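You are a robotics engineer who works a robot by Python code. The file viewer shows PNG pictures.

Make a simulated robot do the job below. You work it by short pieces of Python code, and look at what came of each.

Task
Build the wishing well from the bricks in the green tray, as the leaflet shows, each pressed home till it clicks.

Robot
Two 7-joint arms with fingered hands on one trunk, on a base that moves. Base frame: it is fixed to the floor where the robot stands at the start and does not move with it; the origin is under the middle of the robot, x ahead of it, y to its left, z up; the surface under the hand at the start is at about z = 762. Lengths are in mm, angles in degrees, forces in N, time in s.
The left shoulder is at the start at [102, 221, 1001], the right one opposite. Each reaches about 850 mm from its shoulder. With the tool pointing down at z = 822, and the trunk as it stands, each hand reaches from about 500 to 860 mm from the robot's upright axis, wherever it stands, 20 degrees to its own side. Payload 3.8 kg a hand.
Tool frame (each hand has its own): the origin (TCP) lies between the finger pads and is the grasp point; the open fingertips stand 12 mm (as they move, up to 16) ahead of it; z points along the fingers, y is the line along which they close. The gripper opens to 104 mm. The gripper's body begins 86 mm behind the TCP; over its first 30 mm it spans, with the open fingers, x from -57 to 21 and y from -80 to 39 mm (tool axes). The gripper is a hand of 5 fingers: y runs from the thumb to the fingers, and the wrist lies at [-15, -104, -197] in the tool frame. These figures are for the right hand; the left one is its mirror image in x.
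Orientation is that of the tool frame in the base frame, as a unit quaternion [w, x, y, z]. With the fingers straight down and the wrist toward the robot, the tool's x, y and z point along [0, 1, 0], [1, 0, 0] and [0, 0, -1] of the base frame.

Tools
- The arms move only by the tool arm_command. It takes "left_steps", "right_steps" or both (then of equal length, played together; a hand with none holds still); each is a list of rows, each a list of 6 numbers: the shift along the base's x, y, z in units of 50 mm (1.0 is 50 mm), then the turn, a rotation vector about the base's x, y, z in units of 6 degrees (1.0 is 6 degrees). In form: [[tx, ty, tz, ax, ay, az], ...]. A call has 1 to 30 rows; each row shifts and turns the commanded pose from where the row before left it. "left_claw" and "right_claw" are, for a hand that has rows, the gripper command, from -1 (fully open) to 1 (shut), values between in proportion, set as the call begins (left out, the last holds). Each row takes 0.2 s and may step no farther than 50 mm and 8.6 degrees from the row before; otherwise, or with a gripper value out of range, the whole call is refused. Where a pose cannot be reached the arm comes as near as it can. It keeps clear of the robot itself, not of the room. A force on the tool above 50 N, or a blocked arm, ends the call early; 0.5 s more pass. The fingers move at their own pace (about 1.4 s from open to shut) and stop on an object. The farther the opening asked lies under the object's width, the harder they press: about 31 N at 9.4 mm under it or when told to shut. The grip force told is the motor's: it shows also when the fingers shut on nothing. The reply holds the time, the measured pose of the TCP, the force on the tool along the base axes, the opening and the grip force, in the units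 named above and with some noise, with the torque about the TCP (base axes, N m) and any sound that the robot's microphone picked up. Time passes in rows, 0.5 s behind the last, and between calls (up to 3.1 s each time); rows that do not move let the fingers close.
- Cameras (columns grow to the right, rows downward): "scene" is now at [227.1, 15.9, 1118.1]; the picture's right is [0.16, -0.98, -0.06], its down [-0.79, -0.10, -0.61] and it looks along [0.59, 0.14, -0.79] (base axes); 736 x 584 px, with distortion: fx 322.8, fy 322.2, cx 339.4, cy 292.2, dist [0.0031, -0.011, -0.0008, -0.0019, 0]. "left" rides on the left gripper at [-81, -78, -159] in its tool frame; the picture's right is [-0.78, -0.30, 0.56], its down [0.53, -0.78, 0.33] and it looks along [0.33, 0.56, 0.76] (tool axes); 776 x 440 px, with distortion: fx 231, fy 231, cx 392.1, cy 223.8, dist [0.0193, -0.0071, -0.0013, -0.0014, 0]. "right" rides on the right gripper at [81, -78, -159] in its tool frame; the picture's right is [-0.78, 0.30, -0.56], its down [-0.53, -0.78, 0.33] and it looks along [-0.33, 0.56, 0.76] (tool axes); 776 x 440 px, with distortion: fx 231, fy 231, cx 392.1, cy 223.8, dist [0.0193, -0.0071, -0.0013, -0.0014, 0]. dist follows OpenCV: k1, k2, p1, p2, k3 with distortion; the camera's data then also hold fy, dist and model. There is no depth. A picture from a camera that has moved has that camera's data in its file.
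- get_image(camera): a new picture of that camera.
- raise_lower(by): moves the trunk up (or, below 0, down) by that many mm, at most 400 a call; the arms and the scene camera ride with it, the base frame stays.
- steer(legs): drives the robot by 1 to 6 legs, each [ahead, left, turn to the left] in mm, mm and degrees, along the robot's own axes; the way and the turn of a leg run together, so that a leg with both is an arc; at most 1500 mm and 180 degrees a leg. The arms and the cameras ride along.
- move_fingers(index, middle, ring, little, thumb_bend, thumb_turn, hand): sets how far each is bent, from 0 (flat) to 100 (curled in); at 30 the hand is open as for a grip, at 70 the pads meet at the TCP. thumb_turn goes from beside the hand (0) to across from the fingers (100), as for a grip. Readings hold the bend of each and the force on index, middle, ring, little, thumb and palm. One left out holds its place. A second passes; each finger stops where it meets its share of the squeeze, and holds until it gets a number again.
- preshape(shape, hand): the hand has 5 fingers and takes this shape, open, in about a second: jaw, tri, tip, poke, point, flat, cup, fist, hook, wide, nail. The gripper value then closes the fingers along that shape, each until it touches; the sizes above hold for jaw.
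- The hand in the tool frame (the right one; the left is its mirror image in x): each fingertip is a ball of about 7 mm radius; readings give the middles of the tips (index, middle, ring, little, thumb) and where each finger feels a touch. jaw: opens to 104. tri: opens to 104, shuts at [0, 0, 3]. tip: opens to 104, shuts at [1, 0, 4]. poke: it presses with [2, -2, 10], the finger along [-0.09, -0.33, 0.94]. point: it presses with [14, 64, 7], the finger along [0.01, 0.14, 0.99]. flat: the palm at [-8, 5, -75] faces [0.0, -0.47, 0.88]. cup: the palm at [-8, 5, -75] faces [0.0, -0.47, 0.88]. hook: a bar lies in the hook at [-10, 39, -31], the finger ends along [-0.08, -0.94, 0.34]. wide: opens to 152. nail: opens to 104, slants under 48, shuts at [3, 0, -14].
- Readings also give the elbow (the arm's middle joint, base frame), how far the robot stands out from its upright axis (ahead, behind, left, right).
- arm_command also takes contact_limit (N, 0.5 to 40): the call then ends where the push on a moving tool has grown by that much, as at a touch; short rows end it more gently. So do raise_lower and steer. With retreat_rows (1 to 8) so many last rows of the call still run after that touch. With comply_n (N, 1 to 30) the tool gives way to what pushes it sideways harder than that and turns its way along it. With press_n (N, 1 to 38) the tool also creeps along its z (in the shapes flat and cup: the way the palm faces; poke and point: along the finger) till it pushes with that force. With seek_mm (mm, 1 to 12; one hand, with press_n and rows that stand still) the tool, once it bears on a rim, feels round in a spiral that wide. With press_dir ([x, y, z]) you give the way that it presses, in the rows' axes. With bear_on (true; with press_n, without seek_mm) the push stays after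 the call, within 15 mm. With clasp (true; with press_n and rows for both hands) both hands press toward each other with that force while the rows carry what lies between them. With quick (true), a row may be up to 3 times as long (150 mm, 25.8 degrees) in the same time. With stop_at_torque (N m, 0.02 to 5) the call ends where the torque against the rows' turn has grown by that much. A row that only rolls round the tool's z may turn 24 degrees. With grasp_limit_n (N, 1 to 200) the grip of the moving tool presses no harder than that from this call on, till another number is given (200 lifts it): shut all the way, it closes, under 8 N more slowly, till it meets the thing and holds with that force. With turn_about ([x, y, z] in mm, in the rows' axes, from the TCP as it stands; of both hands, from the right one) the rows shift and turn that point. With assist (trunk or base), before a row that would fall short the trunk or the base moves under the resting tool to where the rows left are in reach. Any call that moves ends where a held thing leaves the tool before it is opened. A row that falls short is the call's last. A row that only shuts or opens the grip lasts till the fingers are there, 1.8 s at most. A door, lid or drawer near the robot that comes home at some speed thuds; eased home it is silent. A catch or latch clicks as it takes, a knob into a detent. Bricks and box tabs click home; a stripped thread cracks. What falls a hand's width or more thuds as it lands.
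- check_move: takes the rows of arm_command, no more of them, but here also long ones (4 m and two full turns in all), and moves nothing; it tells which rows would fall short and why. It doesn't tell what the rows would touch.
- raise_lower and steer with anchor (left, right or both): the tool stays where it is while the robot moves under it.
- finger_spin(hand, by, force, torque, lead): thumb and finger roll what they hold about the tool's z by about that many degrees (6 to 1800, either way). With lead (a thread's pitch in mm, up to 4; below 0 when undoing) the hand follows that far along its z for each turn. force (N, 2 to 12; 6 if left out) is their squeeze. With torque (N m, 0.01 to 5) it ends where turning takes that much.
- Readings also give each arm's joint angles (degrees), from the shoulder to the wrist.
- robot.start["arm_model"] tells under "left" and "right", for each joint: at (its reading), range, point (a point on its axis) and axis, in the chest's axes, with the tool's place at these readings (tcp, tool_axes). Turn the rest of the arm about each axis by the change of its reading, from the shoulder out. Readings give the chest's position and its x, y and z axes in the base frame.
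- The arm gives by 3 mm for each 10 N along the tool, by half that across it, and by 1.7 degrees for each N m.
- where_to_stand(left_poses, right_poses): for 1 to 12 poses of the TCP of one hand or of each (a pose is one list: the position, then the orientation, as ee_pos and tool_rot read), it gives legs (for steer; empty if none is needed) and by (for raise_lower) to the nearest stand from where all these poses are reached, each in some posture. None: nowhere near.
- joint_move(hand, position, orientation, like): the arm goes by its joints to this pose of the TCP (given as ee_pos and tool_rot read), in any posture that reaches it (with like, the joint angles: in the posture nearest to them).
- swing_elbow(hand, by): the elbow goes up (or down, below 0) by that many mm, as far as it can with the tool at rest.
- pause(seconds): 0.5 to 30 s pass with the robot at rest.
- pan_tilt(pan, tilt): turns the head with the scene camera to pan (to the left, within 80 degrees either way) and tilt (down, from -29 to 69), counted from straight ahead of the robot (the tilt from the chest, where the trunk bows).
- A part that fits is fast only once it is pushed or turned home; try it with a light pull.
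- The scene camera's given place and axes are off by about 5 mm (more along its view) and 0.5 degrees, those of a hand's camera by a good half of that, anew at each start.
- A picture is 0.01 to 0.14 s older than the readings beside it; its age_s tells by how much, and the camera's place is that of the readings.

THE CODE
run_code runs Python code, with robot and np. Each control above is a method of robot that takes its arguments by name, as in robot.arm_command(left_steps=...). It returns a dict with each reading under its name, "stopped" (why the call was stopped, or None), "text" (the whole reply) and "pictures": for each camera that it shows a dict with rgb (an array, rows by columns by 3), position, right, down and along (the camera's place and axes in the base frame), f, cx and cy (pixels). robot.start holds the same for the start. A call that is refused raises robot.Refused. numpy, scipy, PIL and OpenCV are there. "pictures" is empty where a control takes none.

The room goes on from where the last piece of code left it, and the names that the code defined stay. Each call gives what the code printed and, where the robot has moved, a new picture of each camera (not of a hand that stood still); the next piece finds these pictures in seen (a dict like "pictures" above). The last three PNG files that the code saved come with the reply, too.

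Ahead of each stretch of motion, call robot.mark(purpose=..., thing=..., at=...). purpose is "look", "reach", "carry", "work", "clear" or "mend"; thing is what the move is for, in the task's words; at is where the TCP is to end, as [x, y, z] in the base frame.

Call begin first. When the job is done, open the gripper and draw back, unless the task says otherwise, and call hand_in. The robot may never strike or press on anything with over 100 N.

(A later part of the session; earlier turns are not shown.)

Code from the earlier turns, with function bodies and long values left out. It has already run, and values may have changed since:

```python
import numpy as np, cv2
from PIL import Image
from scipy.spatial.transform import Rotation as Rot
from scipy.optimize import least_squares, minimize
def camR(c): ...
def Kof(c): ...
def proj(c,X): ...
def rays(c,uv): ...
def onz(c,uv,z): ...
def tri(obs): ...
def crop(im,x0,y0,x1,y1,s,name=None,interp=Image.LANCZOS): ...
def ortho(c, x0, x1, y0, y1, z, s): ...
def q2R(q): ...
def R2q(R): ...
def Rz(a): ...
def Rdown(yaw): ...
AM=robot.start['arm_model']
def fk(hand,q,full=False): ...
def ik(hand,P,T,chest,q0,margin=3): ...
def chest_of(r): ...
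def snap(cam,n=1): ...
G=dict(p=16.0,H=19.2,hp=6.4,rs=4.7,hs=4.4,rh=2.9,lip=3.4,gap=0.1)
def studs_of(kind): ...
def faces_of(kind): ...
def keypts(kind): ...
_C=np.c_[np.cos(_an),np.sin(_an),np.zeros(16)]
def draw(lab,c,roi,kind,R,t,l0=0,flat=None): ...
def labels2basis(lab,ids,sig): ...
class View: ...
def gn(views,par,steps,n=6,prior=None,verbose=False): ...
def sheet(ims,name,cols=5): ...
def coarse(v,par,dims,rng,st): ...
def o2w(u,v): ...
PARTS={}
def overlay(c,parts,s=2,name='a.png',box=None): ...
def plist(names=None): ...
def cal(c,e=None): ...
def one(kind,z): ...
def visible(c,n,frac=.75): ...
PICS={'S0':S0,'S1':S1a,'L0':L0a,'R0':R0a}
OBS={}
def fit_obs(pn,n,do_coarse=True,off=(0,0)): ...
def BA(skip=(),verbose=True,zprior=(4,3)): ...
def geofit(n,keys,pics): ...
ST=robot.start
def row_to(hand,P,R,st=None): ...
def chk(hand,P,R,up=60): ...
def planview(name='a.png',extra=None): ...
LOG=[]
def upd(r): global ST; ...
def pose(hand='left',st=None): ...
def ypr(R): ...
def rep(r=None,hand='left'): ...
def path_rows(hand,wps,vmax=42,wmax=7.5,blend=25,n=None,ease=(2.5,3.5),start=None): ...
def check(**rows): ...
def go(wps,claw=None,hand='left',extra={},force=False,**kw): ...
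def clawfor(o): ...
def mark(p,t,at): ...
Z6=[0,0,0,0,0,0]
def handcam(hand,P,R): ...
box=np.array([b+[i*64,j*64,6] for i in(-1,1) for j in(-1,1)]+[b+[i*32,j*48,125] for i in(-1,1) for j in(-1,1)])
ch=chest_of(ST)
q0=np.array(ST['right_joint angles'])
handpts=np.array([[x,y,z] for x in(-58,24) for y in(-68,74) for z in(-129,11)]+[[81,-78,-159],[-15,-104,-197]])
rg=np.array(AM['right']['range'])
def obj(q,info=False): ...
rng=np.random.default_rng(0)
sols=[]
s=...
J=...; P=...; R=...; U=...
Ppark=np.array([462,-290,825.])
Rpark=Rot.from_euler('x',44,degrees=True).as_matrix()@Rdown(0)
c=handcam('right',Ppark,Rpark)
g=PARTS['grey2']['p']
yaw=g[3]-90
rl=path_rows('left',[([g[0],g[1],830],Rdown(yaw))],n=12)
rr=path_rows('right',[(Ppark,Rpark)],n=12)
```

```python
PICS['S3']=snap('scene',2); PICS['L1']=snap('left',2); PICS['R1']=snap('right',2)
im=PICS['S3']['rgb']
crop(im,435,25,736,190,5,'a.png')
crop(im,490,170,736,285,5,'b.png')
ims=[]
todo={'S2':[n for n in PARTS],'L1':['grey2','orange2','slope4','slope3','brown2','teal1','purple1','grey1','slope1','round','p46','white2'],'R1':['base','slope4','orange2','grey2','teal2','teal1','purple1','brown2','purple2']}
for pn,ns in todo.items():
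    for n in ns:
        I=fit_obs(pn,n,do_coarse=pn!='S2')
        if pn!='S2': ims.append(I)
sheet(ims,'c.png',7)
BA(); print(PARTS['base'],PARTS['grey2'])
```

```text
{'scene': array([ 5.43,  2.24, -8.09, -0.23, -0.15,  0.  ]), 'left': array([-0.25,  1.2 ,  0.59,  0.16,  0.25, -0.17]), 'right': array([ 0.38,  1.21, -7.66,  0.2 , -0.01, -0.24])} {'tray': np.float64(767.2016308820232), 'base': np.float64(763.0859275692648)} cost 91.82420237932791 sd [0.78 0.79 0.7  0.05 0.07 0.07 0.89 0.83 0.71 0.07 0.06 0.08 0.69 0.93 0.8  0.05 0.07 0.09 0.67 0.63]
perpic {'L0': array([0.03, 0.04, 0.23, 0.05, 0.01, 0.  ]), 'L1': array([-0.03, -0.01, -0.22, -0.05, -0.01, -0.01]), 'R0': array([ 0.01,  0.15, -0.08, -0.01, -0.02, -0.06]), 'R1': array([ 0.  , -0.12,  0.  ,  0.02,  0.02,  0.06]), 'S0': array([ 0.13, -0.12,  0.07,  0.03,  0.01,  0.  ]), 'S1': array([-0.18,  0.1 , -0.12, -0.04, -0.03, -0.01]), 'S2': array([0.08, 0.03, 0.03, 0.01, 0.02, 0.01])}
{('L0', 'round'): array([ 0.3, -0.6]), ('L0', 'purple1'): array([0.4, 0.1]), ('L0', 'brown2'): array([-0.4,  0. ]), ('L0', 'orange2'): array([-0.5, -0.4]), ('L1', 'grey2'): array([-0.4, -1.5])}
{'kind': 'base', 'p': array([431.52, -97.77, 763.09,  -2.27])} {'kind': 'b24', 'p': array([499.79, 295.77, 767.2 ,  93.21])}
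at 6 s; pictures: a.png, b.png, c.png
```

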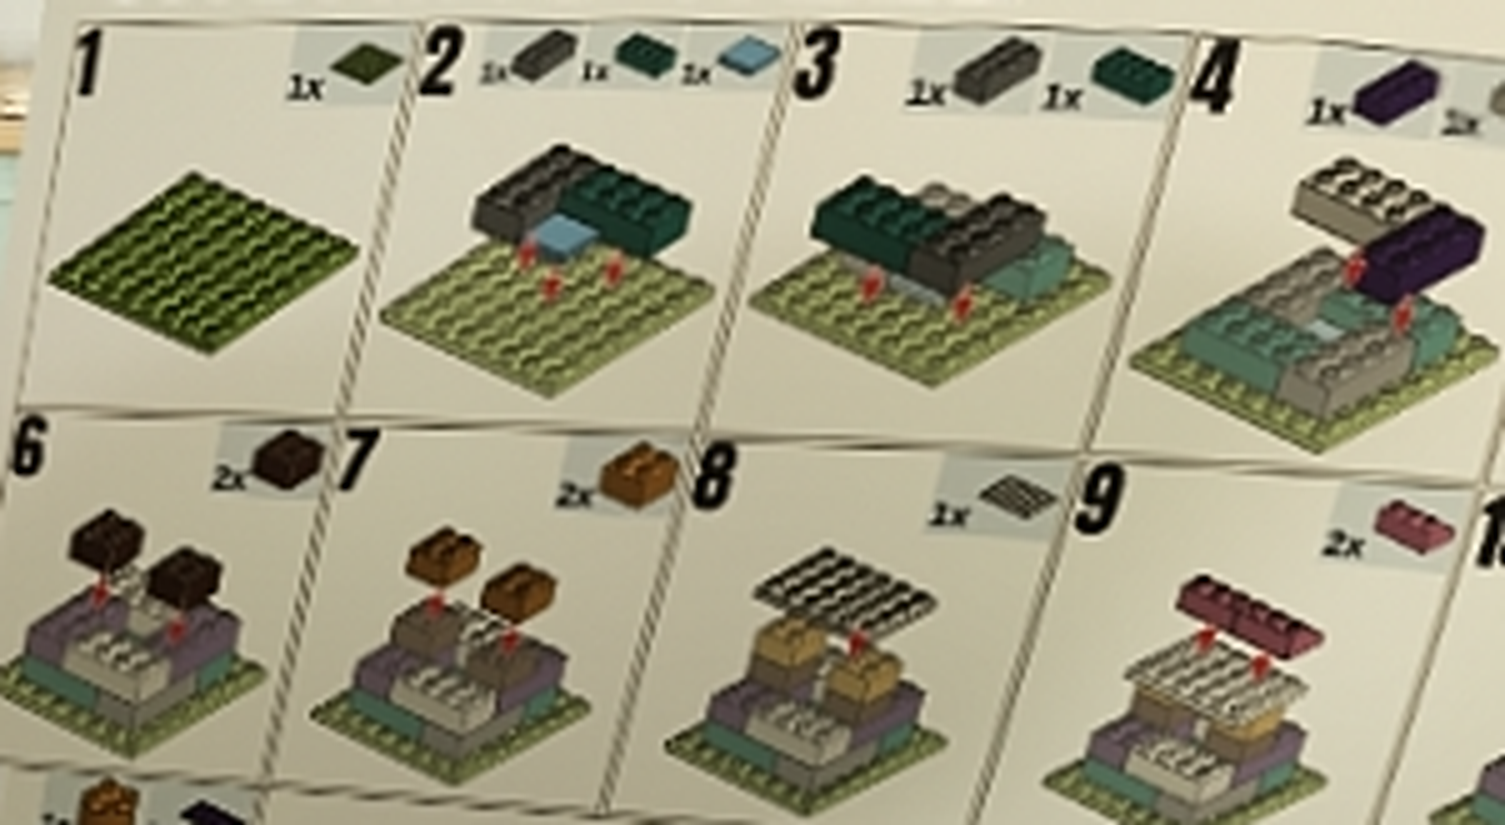

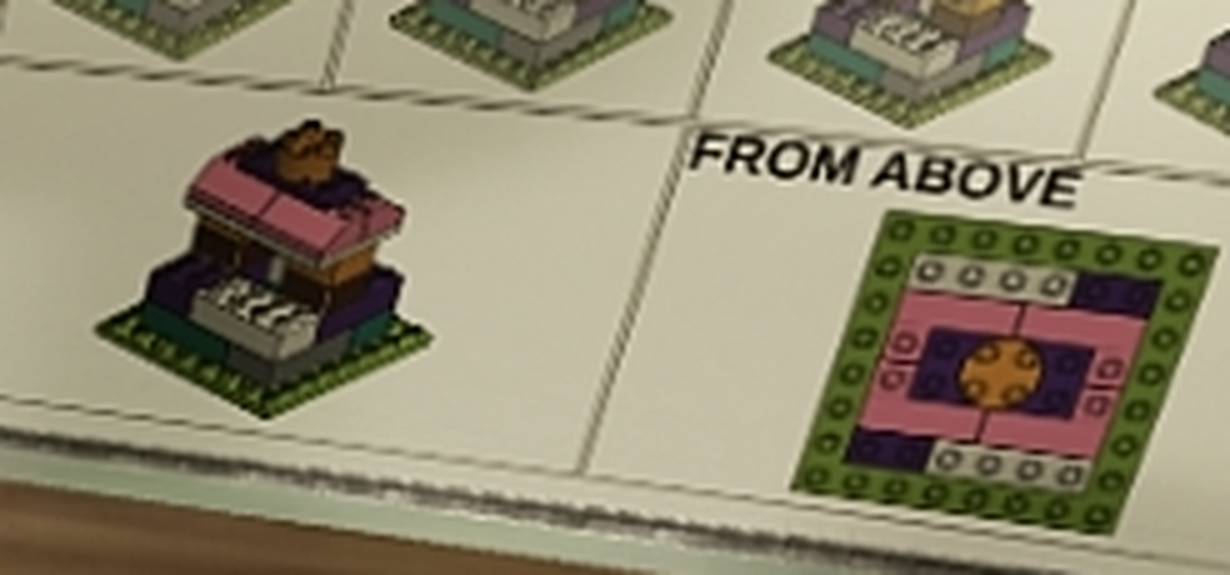

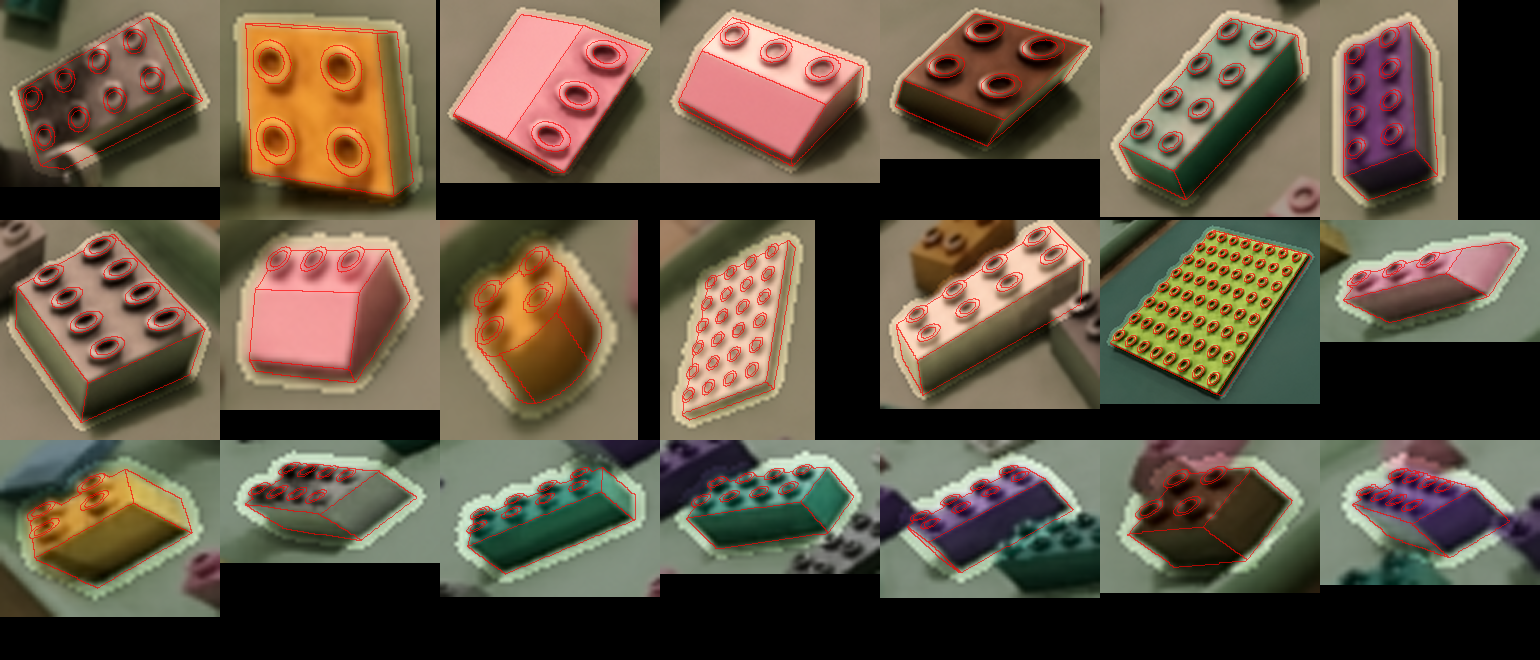

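```python
del OBS['L1','grey2']
for n in ['tile']: I=fit_obs('L1',n)
BA(verbose=False); g=PARTS['grey2']['p']; print(g,PARTS['tile']['p'])
r=go([([g[0],g[1],783.5],Rdown(g[3]-90))],vmax=18,extra={})
r=upd(robot.arm_command(left_steps=[Z6],left_claw=1)); rep(r); print(r['left_fingertips'],r['left_bend'])
print(r['text'])
```

```text
[500.25 295.75 767.22  93.37] [449.73 377.62 767.22  23.1 ]
t=8.0 stopped=None P=[501.2 295.1 783.2] yaw,tilt=[ 3.65 -0.08  0.08] F=[-0.4, 0.0, 0.9] T=[0.05, -0.08, -0.03] open=56.0 grip=0.0 ff=[0.0, 0.0, 0.0, 0.0, 0.0, 0.0]
   > left joints allow a turn about the tool's z of: [210.0, -120.0]
t=9.7 stopped=None P=[501.4 296.4 785.9] yaw,tilt=[ 3.73  0.01 -0.16] F=[3.1, -0.1, 6.6] T=[-0.01, 0.01, 0.0] open=17.2 grip=0.5 ff=[0.0, 0.0, 0.1, 0.0, 0.0, 0.1]
   > left_mean force: [0.4, 0.14, 1.82]
   > right_mean force: [0.08, -0.1, -0.2]
   > left joints allow a turn about the tool's z of: [210.0, -120.0]
[[-8.4, 12.9, 5.2], [8.5, 15.3, 4.3], [24.4, -7.3, -54.8], [36.9, -7.8, -62.2], [0.1, -23.8, 4.7]] [63.0, 63.0, 95.0, 96.0, 59.0, 100.0]
time_s: 9.7
left_ee_pos: [501.4, 296.4, 785.9]
left_tool_rot: [0.001, 0.684, 0.73, 0.001]
left_ft_force: [3.1, -0.1, 6.6]
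left_mean force: [0.4, 0.14, 1.82]
left_wrist_torque: [-0.01, 0.01, 0.0]
left_opening: 17.2
left_grip_force: 0.5
left_shape: tri
left_bend: [63.0, 63.0, 95.0, 96.0, 59.0, 100.0]
left_finger forces: [0.0, 0.0, 0.1, 0.0, 0.0, 0.1]
left_fingertips: [[-8.4, 12.9, 5.2], [8.5, 15.3, 4.3], [24.4, -7.3, -54.8], [36.9, -7.8, -62.2], [0.1, -23.8, 4.7]]
left_joint angles: [72.7, 87.6, -57.2, 132.2, 57.0, -64.8, 55.1]
left_elbow: [140.9, 509.7, 990.1]
right_ee_pos: [462.6, -291.2, 823.9]
right_tool_rot: [-0.268, 0.656, 0.654, 0.266]
right_ft_force: [0.2, -0.7, 0.0]
right_mean force: [0.08, -0.1, -0.2]
right_wrist_torque: [0.02, -0.01, 0.02]
right_opening: 103.7
right_grip_force: 0.0
right_shape: jaw
right_bend: [30.0, 30.0, 30.0, 30.0, 30.0, 97.0]
right_finger forces: [0.1, 0.1, 0.1, 0.0, 0.1, 0.0]
right_fingertips: [[6.0, 58.2, 2.5], [-10.9, 59.6, 3.7], [-27.9, 59.1, -0.1], [-42.9, 56.9, -18.8], [-0.2, -59.3, 2.2]]
right_joint angles: [90.6, 107.8, -83.6, 125.1, -51.2, 32.3, -172.5]
right_elbow: [44.2, -508.2, 1026.6]
left joints allow a turn about the tool's z of: [210.0, -120.0]
trunk travel left (down, up): [-100.0, 356.0]
robot x, y, heading: [-0.9, 5.4, 0.1]
stands out: [555.0, 317.0, 579.0, 569.0]
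chest position: [63.8, -0.4, 1015.2]
chest axes: [[0.9466, 0.0, -0.3225], [0.0001, 1.0, 0.0003], [0.3225, -0.0003, 0.9466]]
head pan, tilt: [7.9, 24.9]
at 10 s; pictures: scene, left
```

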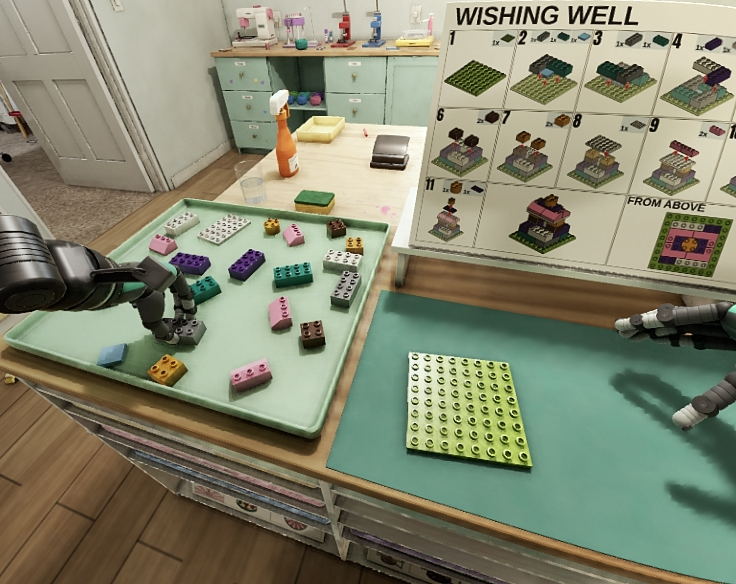

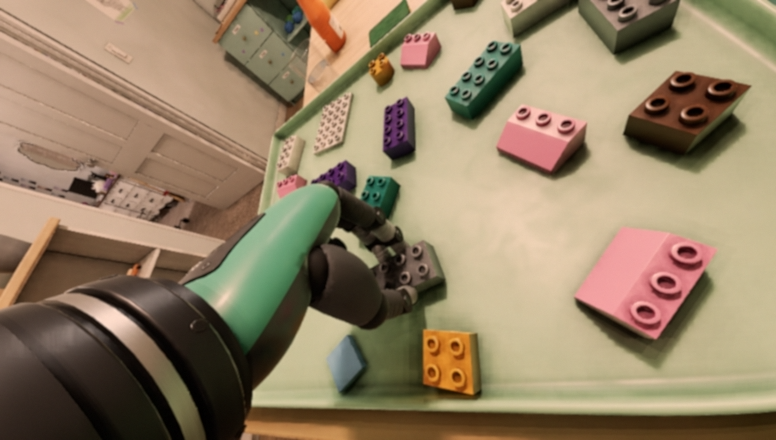

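```python
cs=snap('scene'); cl=snap('left'); cr=snap('right')
def drawtips(c,box,s,name=None,hand='left',parts=()):
    c=cal(c); I=overlay(c,parts,s,None,box) if len(parts) else crop(c['rgb'],*box,s)
    P,R=pose(hand); I=np.ascontiguousarray(I)
    for t in ST[hand+'_fingertips']:
        X=P+R@t; u=(proj(c,X)-box[:2]+.5)*s; rad=7*c['f']/((X-c['position'])@c['along'])*s
        cv2.circle(I,(int(u[0]),int(u[1])),int(rad),(0,255,255),1)
    if name: Image.fromarray(I).save(name)
    return I
drawtips(cs,[120,270,230,370],9,'a.png'); drawtips(cl,[320,190,470,340],7,'b.png'); drawtips(cr,[0,120,140,240],8,'c.png');
```

```text
at 10 s; pictures: a.png, b.png, c.png
```

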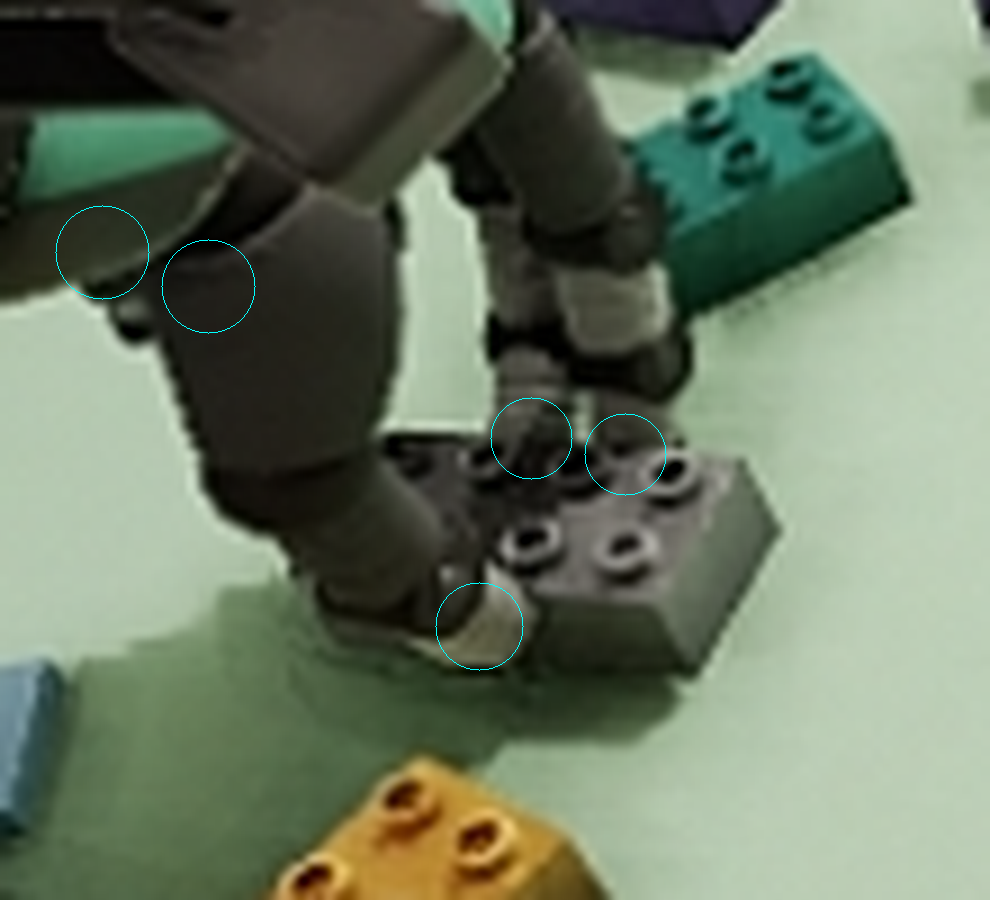

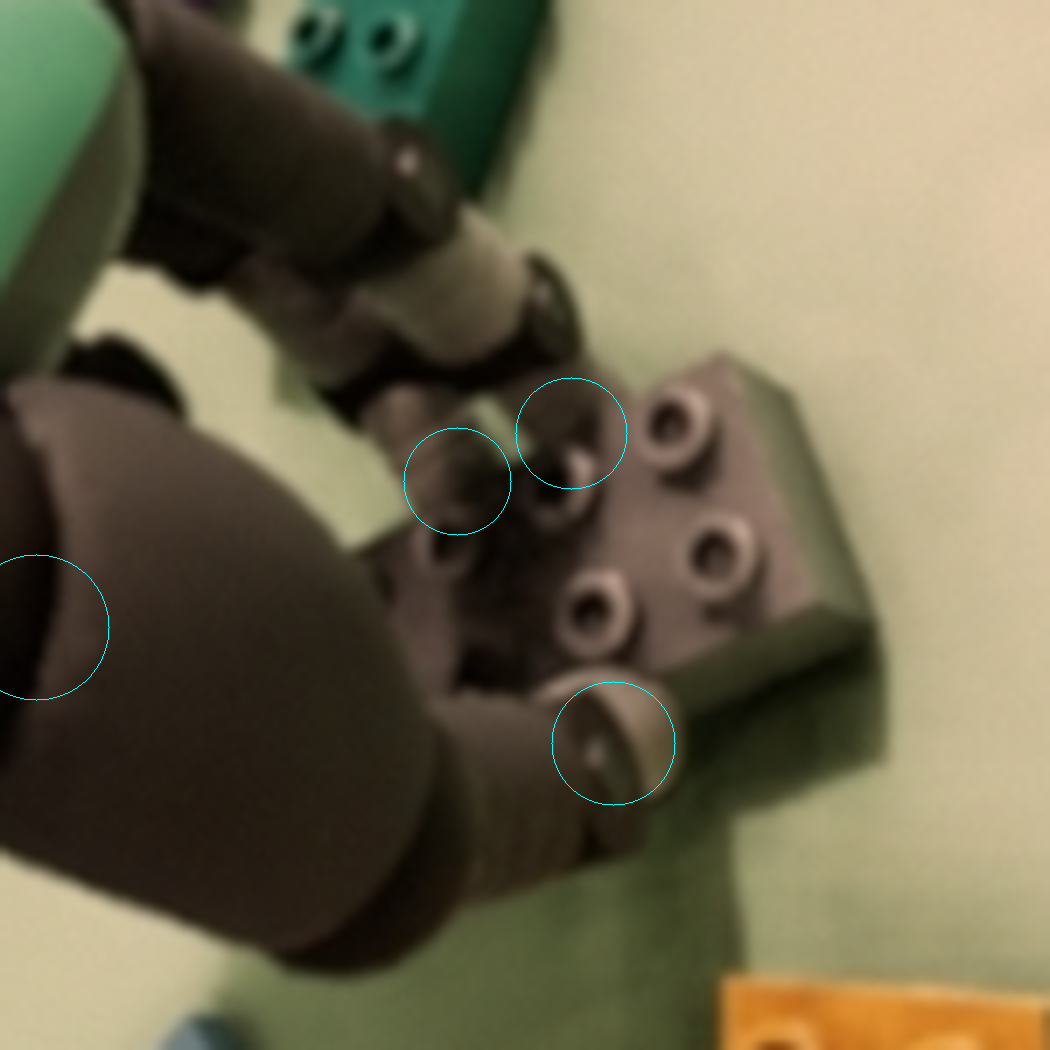

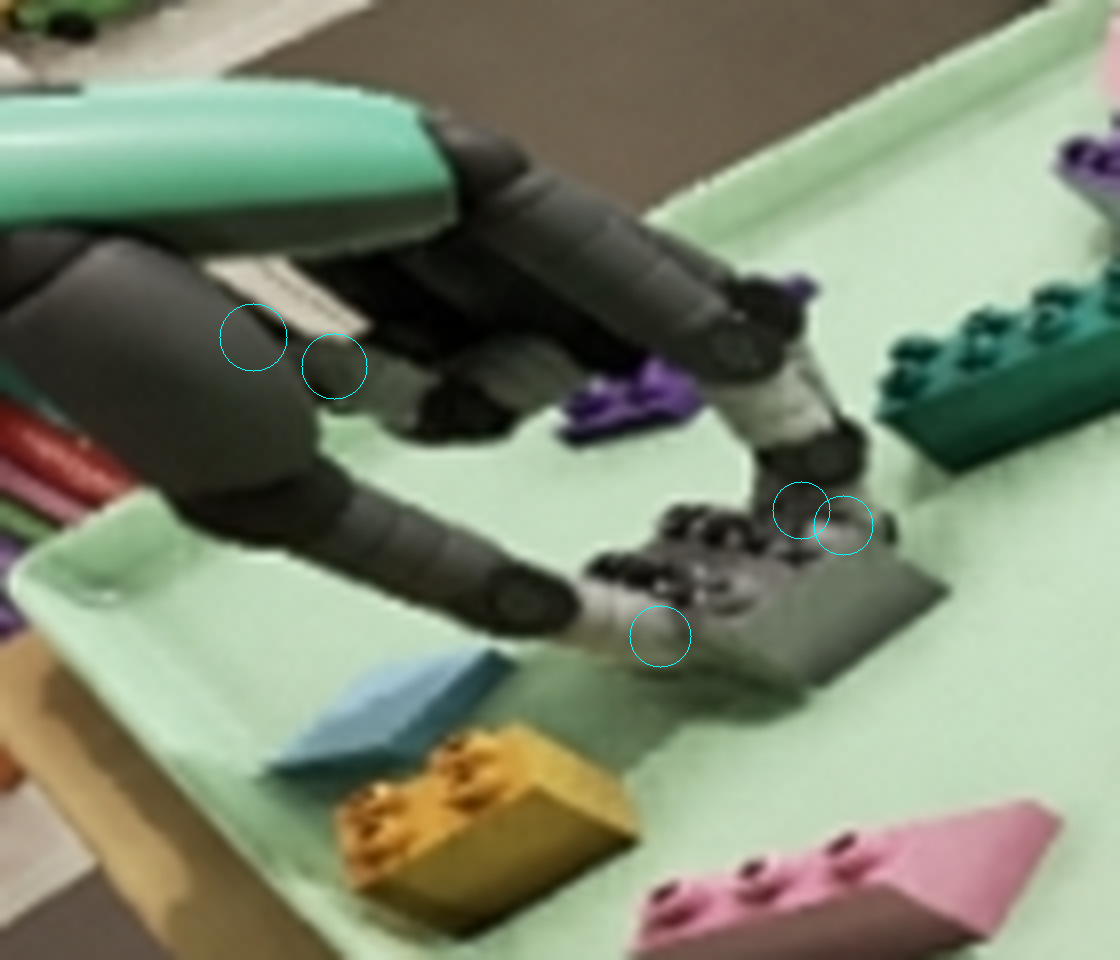

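```python
r=upd(robot.pause(seconds=0.5)); rep(r); print(r['left_fingertips'],r['left_bend'])
cs=snap('scene'); cl=snap('left'); cr=snap('right')
def six(kind,R0,t0,others=()):
    return lambda p:list(others)+[(kind,Rot.from_rotvec(np.radians(p[3:6])).as_matrix()@R0,t0+p[:3],'fit')]
def capsmask(c,caps):
    H,W=c['rgb'].shape[:2]; m=np.zeros((H,W),np.uint8)
    for a,b,ra,rb in caps:
        for u in np.linspace(0,1,14):
            X=a+(b-a)*u; rad=ra+(rb-ra)*u; d=X-c['position']
            if d@c['along']<20: continue
            e1=np.cross(d,[0.1,0.2,1]); e1/=np.linalg.norm(e1); e2=np.cross(d,e1); e2/=np.linalg.norm(e2)
            cv2.fillConvexPoly(m,np.round(proj(c,X+rad*(_C[:,:1]*e1+_C[:,1:2]*e2))).clip(-5000,5000).astype(np.int32),1)
    return m==0
g=PARTS['grey2']['p']
sc=six('b24',Rz(g[3]),g[:3]); par=np.zeros(6)
ims=[drawtips(cs,[140,290,220,370],6,parts=[p[:3] for p in sc(par)]),drawtips(cl,[360,220,460,320],4.8,parts=[p[:3] for p in sc(par)]),drawtips(cr,[50,140,130,220],6,parts=[p[:3] for p in sc(par)])]
sheet(ims,'a.png',3)
```

```text
t=10.2 stopped=None P=[500.8 295.2 783.7] yaw,tilt=[3.56 0.   0.  ] F=[1.4, 0.6, 2.9] T=[-0.02, -0.16, 0.03] open=11.6 grip=31.0 ff=[0.1, 0.1, 0.0, 0.1, 0.0, 0.0]
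   > left_mean force: [1.93, 0.58, 6.09]
   > right_mean force: [0.29, -0.03, 0.14]
[[-13.7, 9.2, 3.9], [4.9, 12.6, 3.9], [24.9, -7.5, -56.8], [36.0, -7.6, -64.2], [3.4, -23.6, 2.8]] [67.0, 65.0, 96.0, 97.0, 62.0, 100.0]
at 10 s; pictures: scene, left, a.png
```

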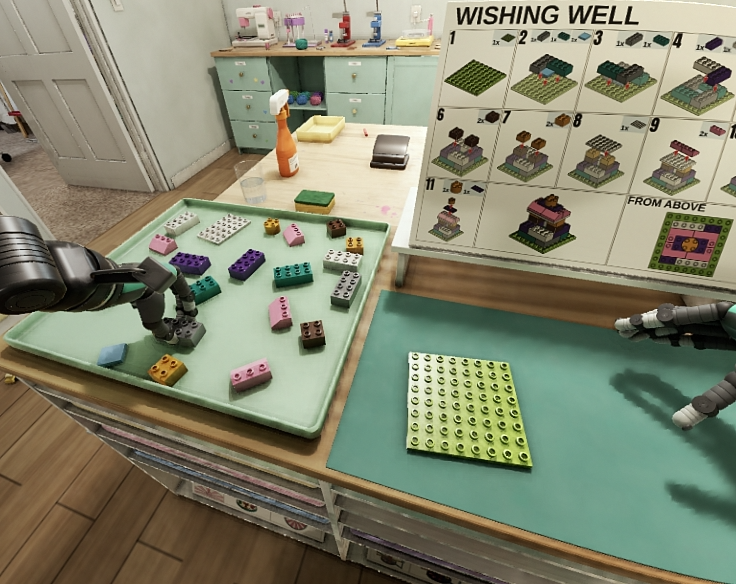

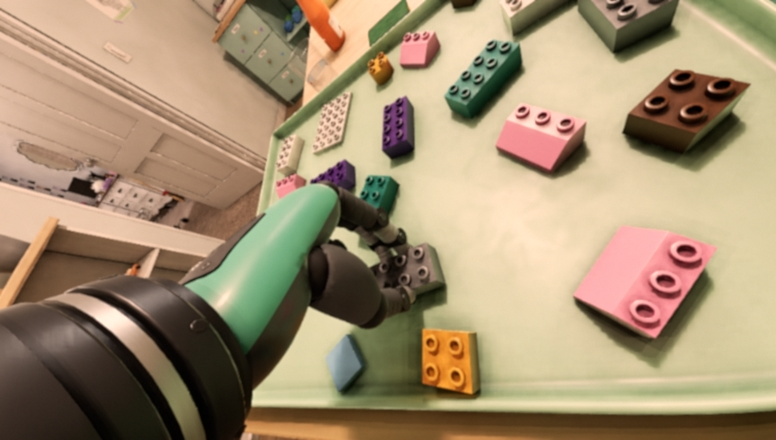

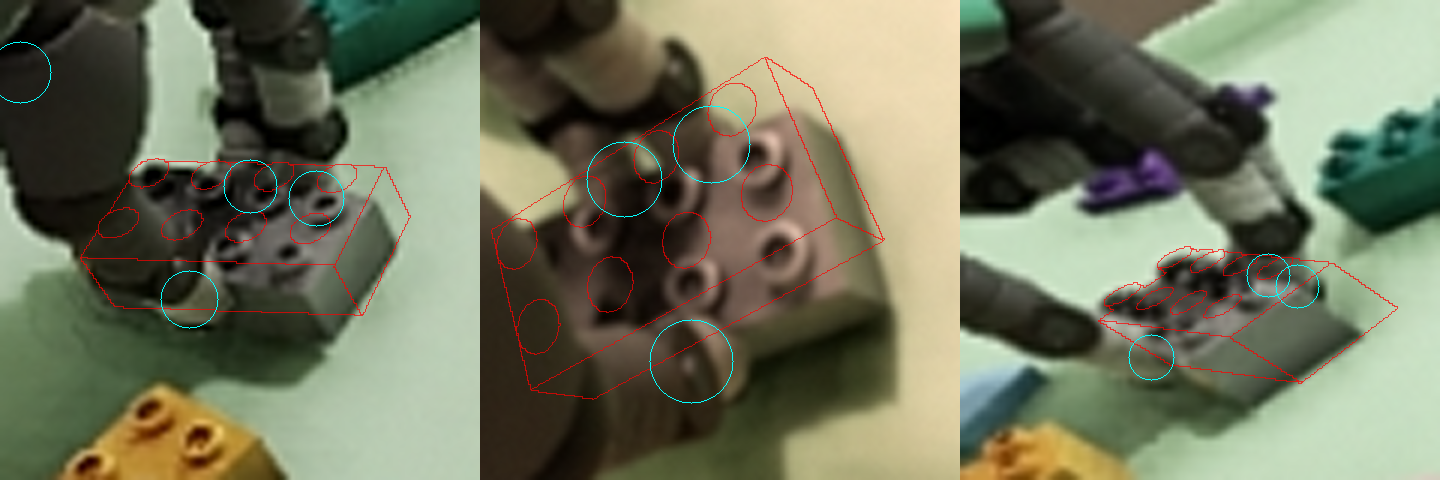

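```python
def gam(I,g=.7): return (255*(np.clip(I,0,255)/255)**g).astype(np.uint8)
def finger_caps(hand='left'):
    P,R=pose(hand); T=np.array(ST[hand+'_fingertips']); caps=[]; sx=1 if hand=='left' else -1
    for i in range(4):
        t=T[i]
        if t[2]<-30: continue
        k1=t+[0,13,-22]; k2=t+[0,14,-48]; k3=np.array([t[0],22,-90])
        caps+=[(t,k1,7.5,10),(k1,k2,10,12),(k2,k3,12,14)]
    t=T[4]; k1=t+[0,-10,-22]; k2=np.array([0,-45,-62]); k3=np.array([0,-45,-110])
    caps+=[(t,k1,8.5,11),(k1,k2,11,17),(k2,k3,19,24)]
    return [(P+R@a,P+R@b,ra,rb) for a,b,ra,rb in caps]
par=np.array([-7,0,0,0,0,-8.])
caps=finger_caps()
cams=[cal(cs),cal(cl),cal(cr)]
for rep_ in range(3):
    vs=[View(c,sc,par,mask=capsmask(c,caps),shadow=False) for c in cams]
    if rep_==0:
        import itertools
        best=min(((sum(v.cost(par+[a,b_,0,0,0,c_]) for v in vs),a,b_,c_) for a in(-3,0,3) for b_ in(-3,0,3) for c_ in(-5,0,5))); par=par+[best[1],best[2],0,0,0,best[3]]
    par,sd=gn(vs,par,[.4,.4,.4,1.2,.8,.8],n=6); print(par,sd)
sheet([v.show(par,480) for v in vs]+[gam(crop(cs['rgb'],140,290,220,370,6)),gam(crop(cl['rgb'],360,220,460,320,4.8)),gam(crop(cr['rgb'],50,140,130,220,6))],'a.png',3)
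k,Rb,tb,_=sc(par)[0]; P,R=pose()
print('tips in brick frame',(np.array(ST['left_fingertips'])@R.T+P-tb)@Rb)
```

```text
[ -9.31  -0.59  -0.39  -1.68   0.34 -12.34] [0.09 0.09 0.06 0.11 0.23 0.13]
[ -9.56  -0.63  -0.22  -1.71   1.92 -11.82] [0.11 0.11 0.08 0.13 0.27 0.14]
[ -9.05  -0.76  -0.26  -1.62   1.26 -11.19] [0.08 0.11 0.07 0.12 0.22 0.13]
tips in brick frame [[-10.48 -20.93  12.98]
 [  8.41 -20.59  13.52]
 [ 22.29   4.32  74.15]
 [ 32.93   6.77  81.81]
 [ -0.22  14.62  13.64]]
at 10 s; pictures: a.png
```

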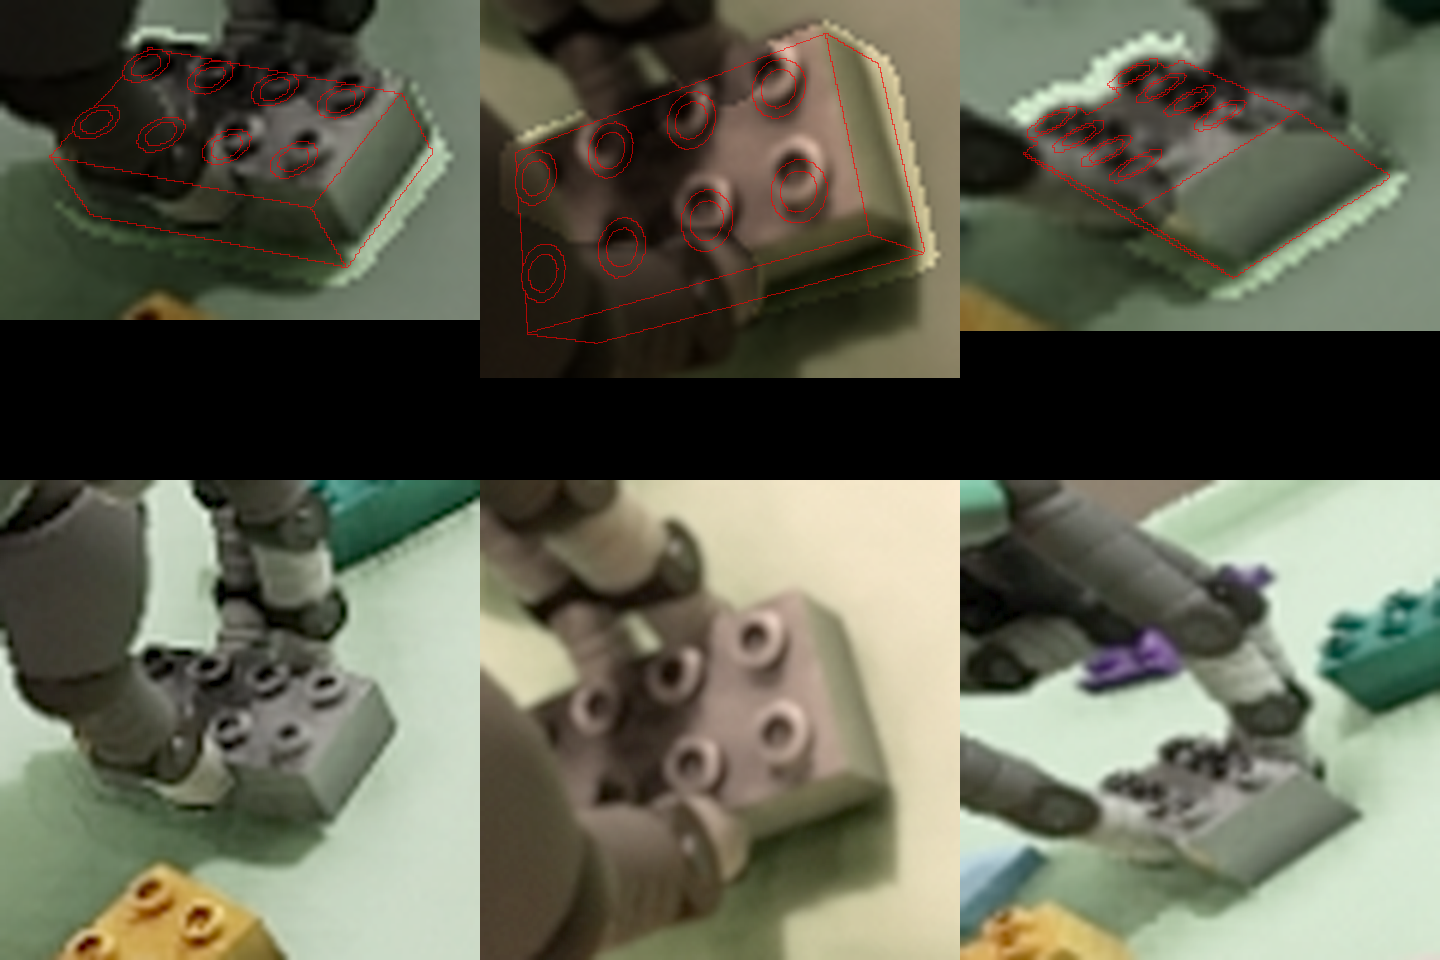

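```python
Z=G['H']+G['hs']
pl=[((758,638),(-24,-8)),((783,732),(-24,8)),((678,672),(-8,-8)),((693,762),(-8,8)),((597,706),(8,-8))]
ps=[((326,689),(-24,-8)),((291,735),(-24,8)),((266,678),(-8,-8)),((232,727),(-8,8)),((209,667),(8,-8)),((159,660),(24,-8))]
def res(p):
    k,Rb,tb,_=sc(p)[0]
    return np.concatenate([proj(cams[1],Rb@[*x,Z]+tb)-[360+(u[0]-480)/4.8-.5,220+(u[1]-480)/4.8-.5] for u,x in pl]+[proj(cams[0],Rb@[*x,Z]+tb)-[140+u[0]/6-.5,290+(u[1]-480)/6-.5] for u,x in ps])
s=least_squares(res,par); par=s.x; print(par,s.fun)
k,Rb,tb,_=sc(par)[0]
print('tips in brick frame',(np.array(ST['left_fingertips'])@R.T+P-tb)@Rb)
ims=[drawtips(cs,[140,290,220,370],6,parts=[p[:3] for p in sc(par)]),drawtips(cl,[360,220,460,320],4.8,parts=[p[:3] for p in sc(par)]),drawtips(cr,[50,140,130,220],6,parts=[p[:3] for p in sc(par)])]
sheet([gam(i) for i in ims],'a.png',3)
print(LOG[-1]['text'])
Image.fromarray(gam(crop(cl['rgb'],370,235,450,325,12))).save('b.png')
```

```text
[-7.04 -1.06  0.43 -0.39  1.64 -9.02] [ 0.37 -0.46 -0.27 -0.27 -0.21 -0.44  0.24  0.17  0.62 -0.92 -0.18 -0.05 -0.65  0.61  0.06  0.23 -0.79  0.29 -0.08  0.52 -1.25  0.17]
tips in brick frame [[-10.89 -18.43  12.6 ]
 [  8.02 -18.8   12.75]
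 [ 24.1    5.96  72.89]
 [ 34.99   8.05  80.31]
 [  0.74  16.71  12.78]]
time_s: 10.2
left_ee_pos: [500.8, 295.2, 783.7]
left_tool_rot: [0.0, 0.685, 0.729, 0.0]
left_ft_force: [1.4, 0.6, 2.9]
left_mean force: [1.93, 0.58, 6.09]
left_wrist_torque: [-0.02, -0.16, 0.03]
left_opening: 11.6
left_grip_force: 31.0
left_shape: tri
left_bend: [67.0, 65.0, 96.0, 97.0, 62.0, 100.0]
left_finger forces: [0.1, 0.1, 0.0, 0.1, 0.0, 0.0]
left_fingertips: [[-13.7, 9.2, 3.9], [4.9, 12.6, 3.9], [24.9, -7.5, -56.8], [36.0, -7.6, -64.2], [3.4, -23.6, 2.8]]
left_joint angles: [72.6, 87.6, -57.4, 132.3, 57.0, -64.7, 55.1]
left_elbow: [140.9, 509.7, 990.1]
right_ee_pos: [462.7, -290.9, 823.8]
right_tool_rot: [-0.268, 0.655, 0.655, 0.266]
right_ft_force: [-0.7, -1.0, 0.4]
right_mean force: [0.29, -0.03, 0.14]
right_wrist_torque: [0.0, 0.02, 0.01]
right_opening: 103.7
right_grip_force: 0.1
right_shape: jaw
right_bend: [30.0, 30.0, 30.0, 30.0, 30.0, 97.0]
right_finger forces: [0.0, 0.0, 0.0, 0.0, 0.0, 0.0]
right_fingertips: [[6.0, 58.2, 2.5], [-10.9, 59.6, 3.7], [-27.9, 59.1, -0.1], [-42.9, 56.9, -18.8], [-0.2, -59.3, 2.2]]
right_joint angles: [90.6, 107.8, -83.5, 125.1, -51.2, 32.3, -172.5]
right_elbow: [44.2, -508.2, 1026.6]
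trunk travel left (down, up): [-100.0, 356.0]
robot x, y, heading: [-0.9, 5.4, 0.1]
stands out: [554.0, 317.0, 580.0, 569.0]
chest position: [63.9, -0.3, 1015.1]
chest axes: [[0.9465, 0.0001, -0.3228], [-0.0001, 1.0, 0.0001], [0.3228, -0.0001, 0.9465]]
head pan, tilt: [7.9, 24.9]
at 10 s; pictures: a.png, b.png
```

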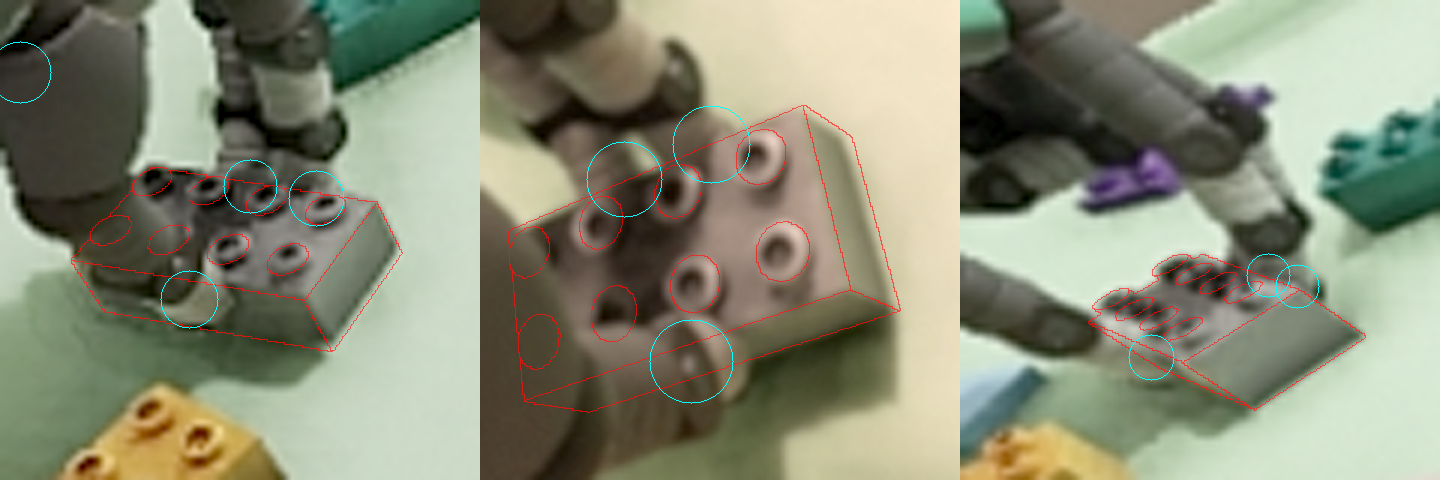

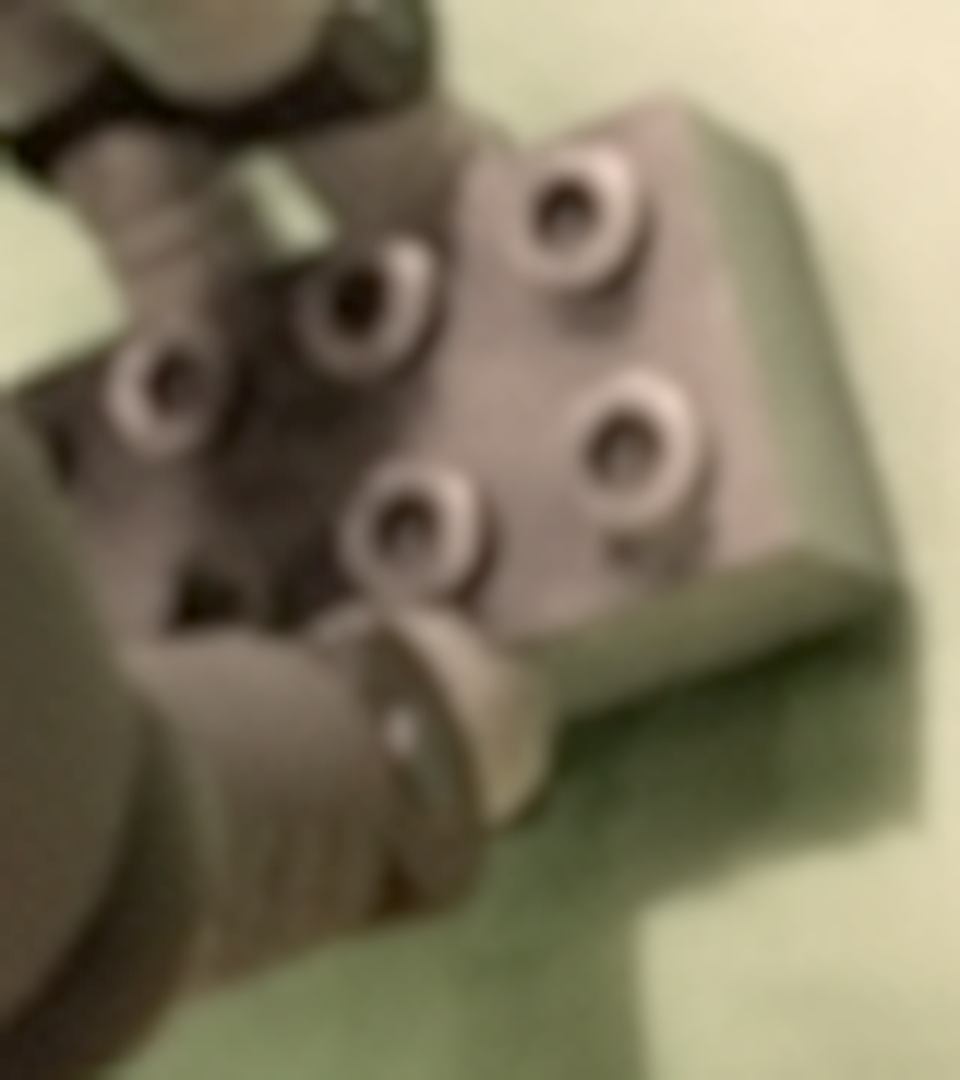

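```python
mark('mend','grey 2x4 brick',pose()[0])
r=upd(robot.arm_command(left_steps=[Z6]*4,left_claw=clawfor(27))); rep(r); print(r['left_fingertips'],r['left_bend'])
cs=snap('scene'); cl=snap('left'); cr=snap('right'); par=np.zeros(6)
ims=[drawtips(cs,[140,290,220,370],6,parts=[p[:3] for p in sc(par)]),drawtips(cl,[360,220,460,320],4.8,parts=[p[:3] for p in sc(par)]),drawtips(cr,[50,140,130,220],6,parts=[p[:3] for p in sc(par)])]
sheet([gam(i) for i in ims]+[gam(crop(cs['rgb'],140,290,220,370,6)),gam(crop(cl['rgb'],360,220,460,320,4.8)),gam(crop(cr['rgb'],50,140,130,220,6))],'a.png',3)
```

```text
t=12.9 stopped=None P=[502.5 295.5 787.1] yaw,tilt=[ 3.56  0.08 -0.08] F=[1.0, 1.5, 6.6] T=[0.0, -0.05, 0.01] open=27.0 grip=4.6 ff=[0.4, 0.7, 0.0, 0.1, 1.0, 0.0]
   > left_mean force: [0.28, 0.08, 2.1]
   > left_touch: [[-9.2, 18.0, 4.3], [8.1, 17.1, 2.8], -, -, [0.0, -13.9, 2.0]]
   > right_mean force: [-0.14, -0.04, 0.03]
   > left joints allow a turn about the tool's z of: [210.0, -120.0]
[[-7.9, 20.4, 3.6], [8.6, 21.3, 2.3], [23.5, -7.0, -60.6], [36.7, -7.7, -67.3], [0.1, -18.4, 2.8]] [59.0, 60.0, 99.0, 100.0, 61.0, 100.0]
at 13 s; pictures: scene, left, a.png
```

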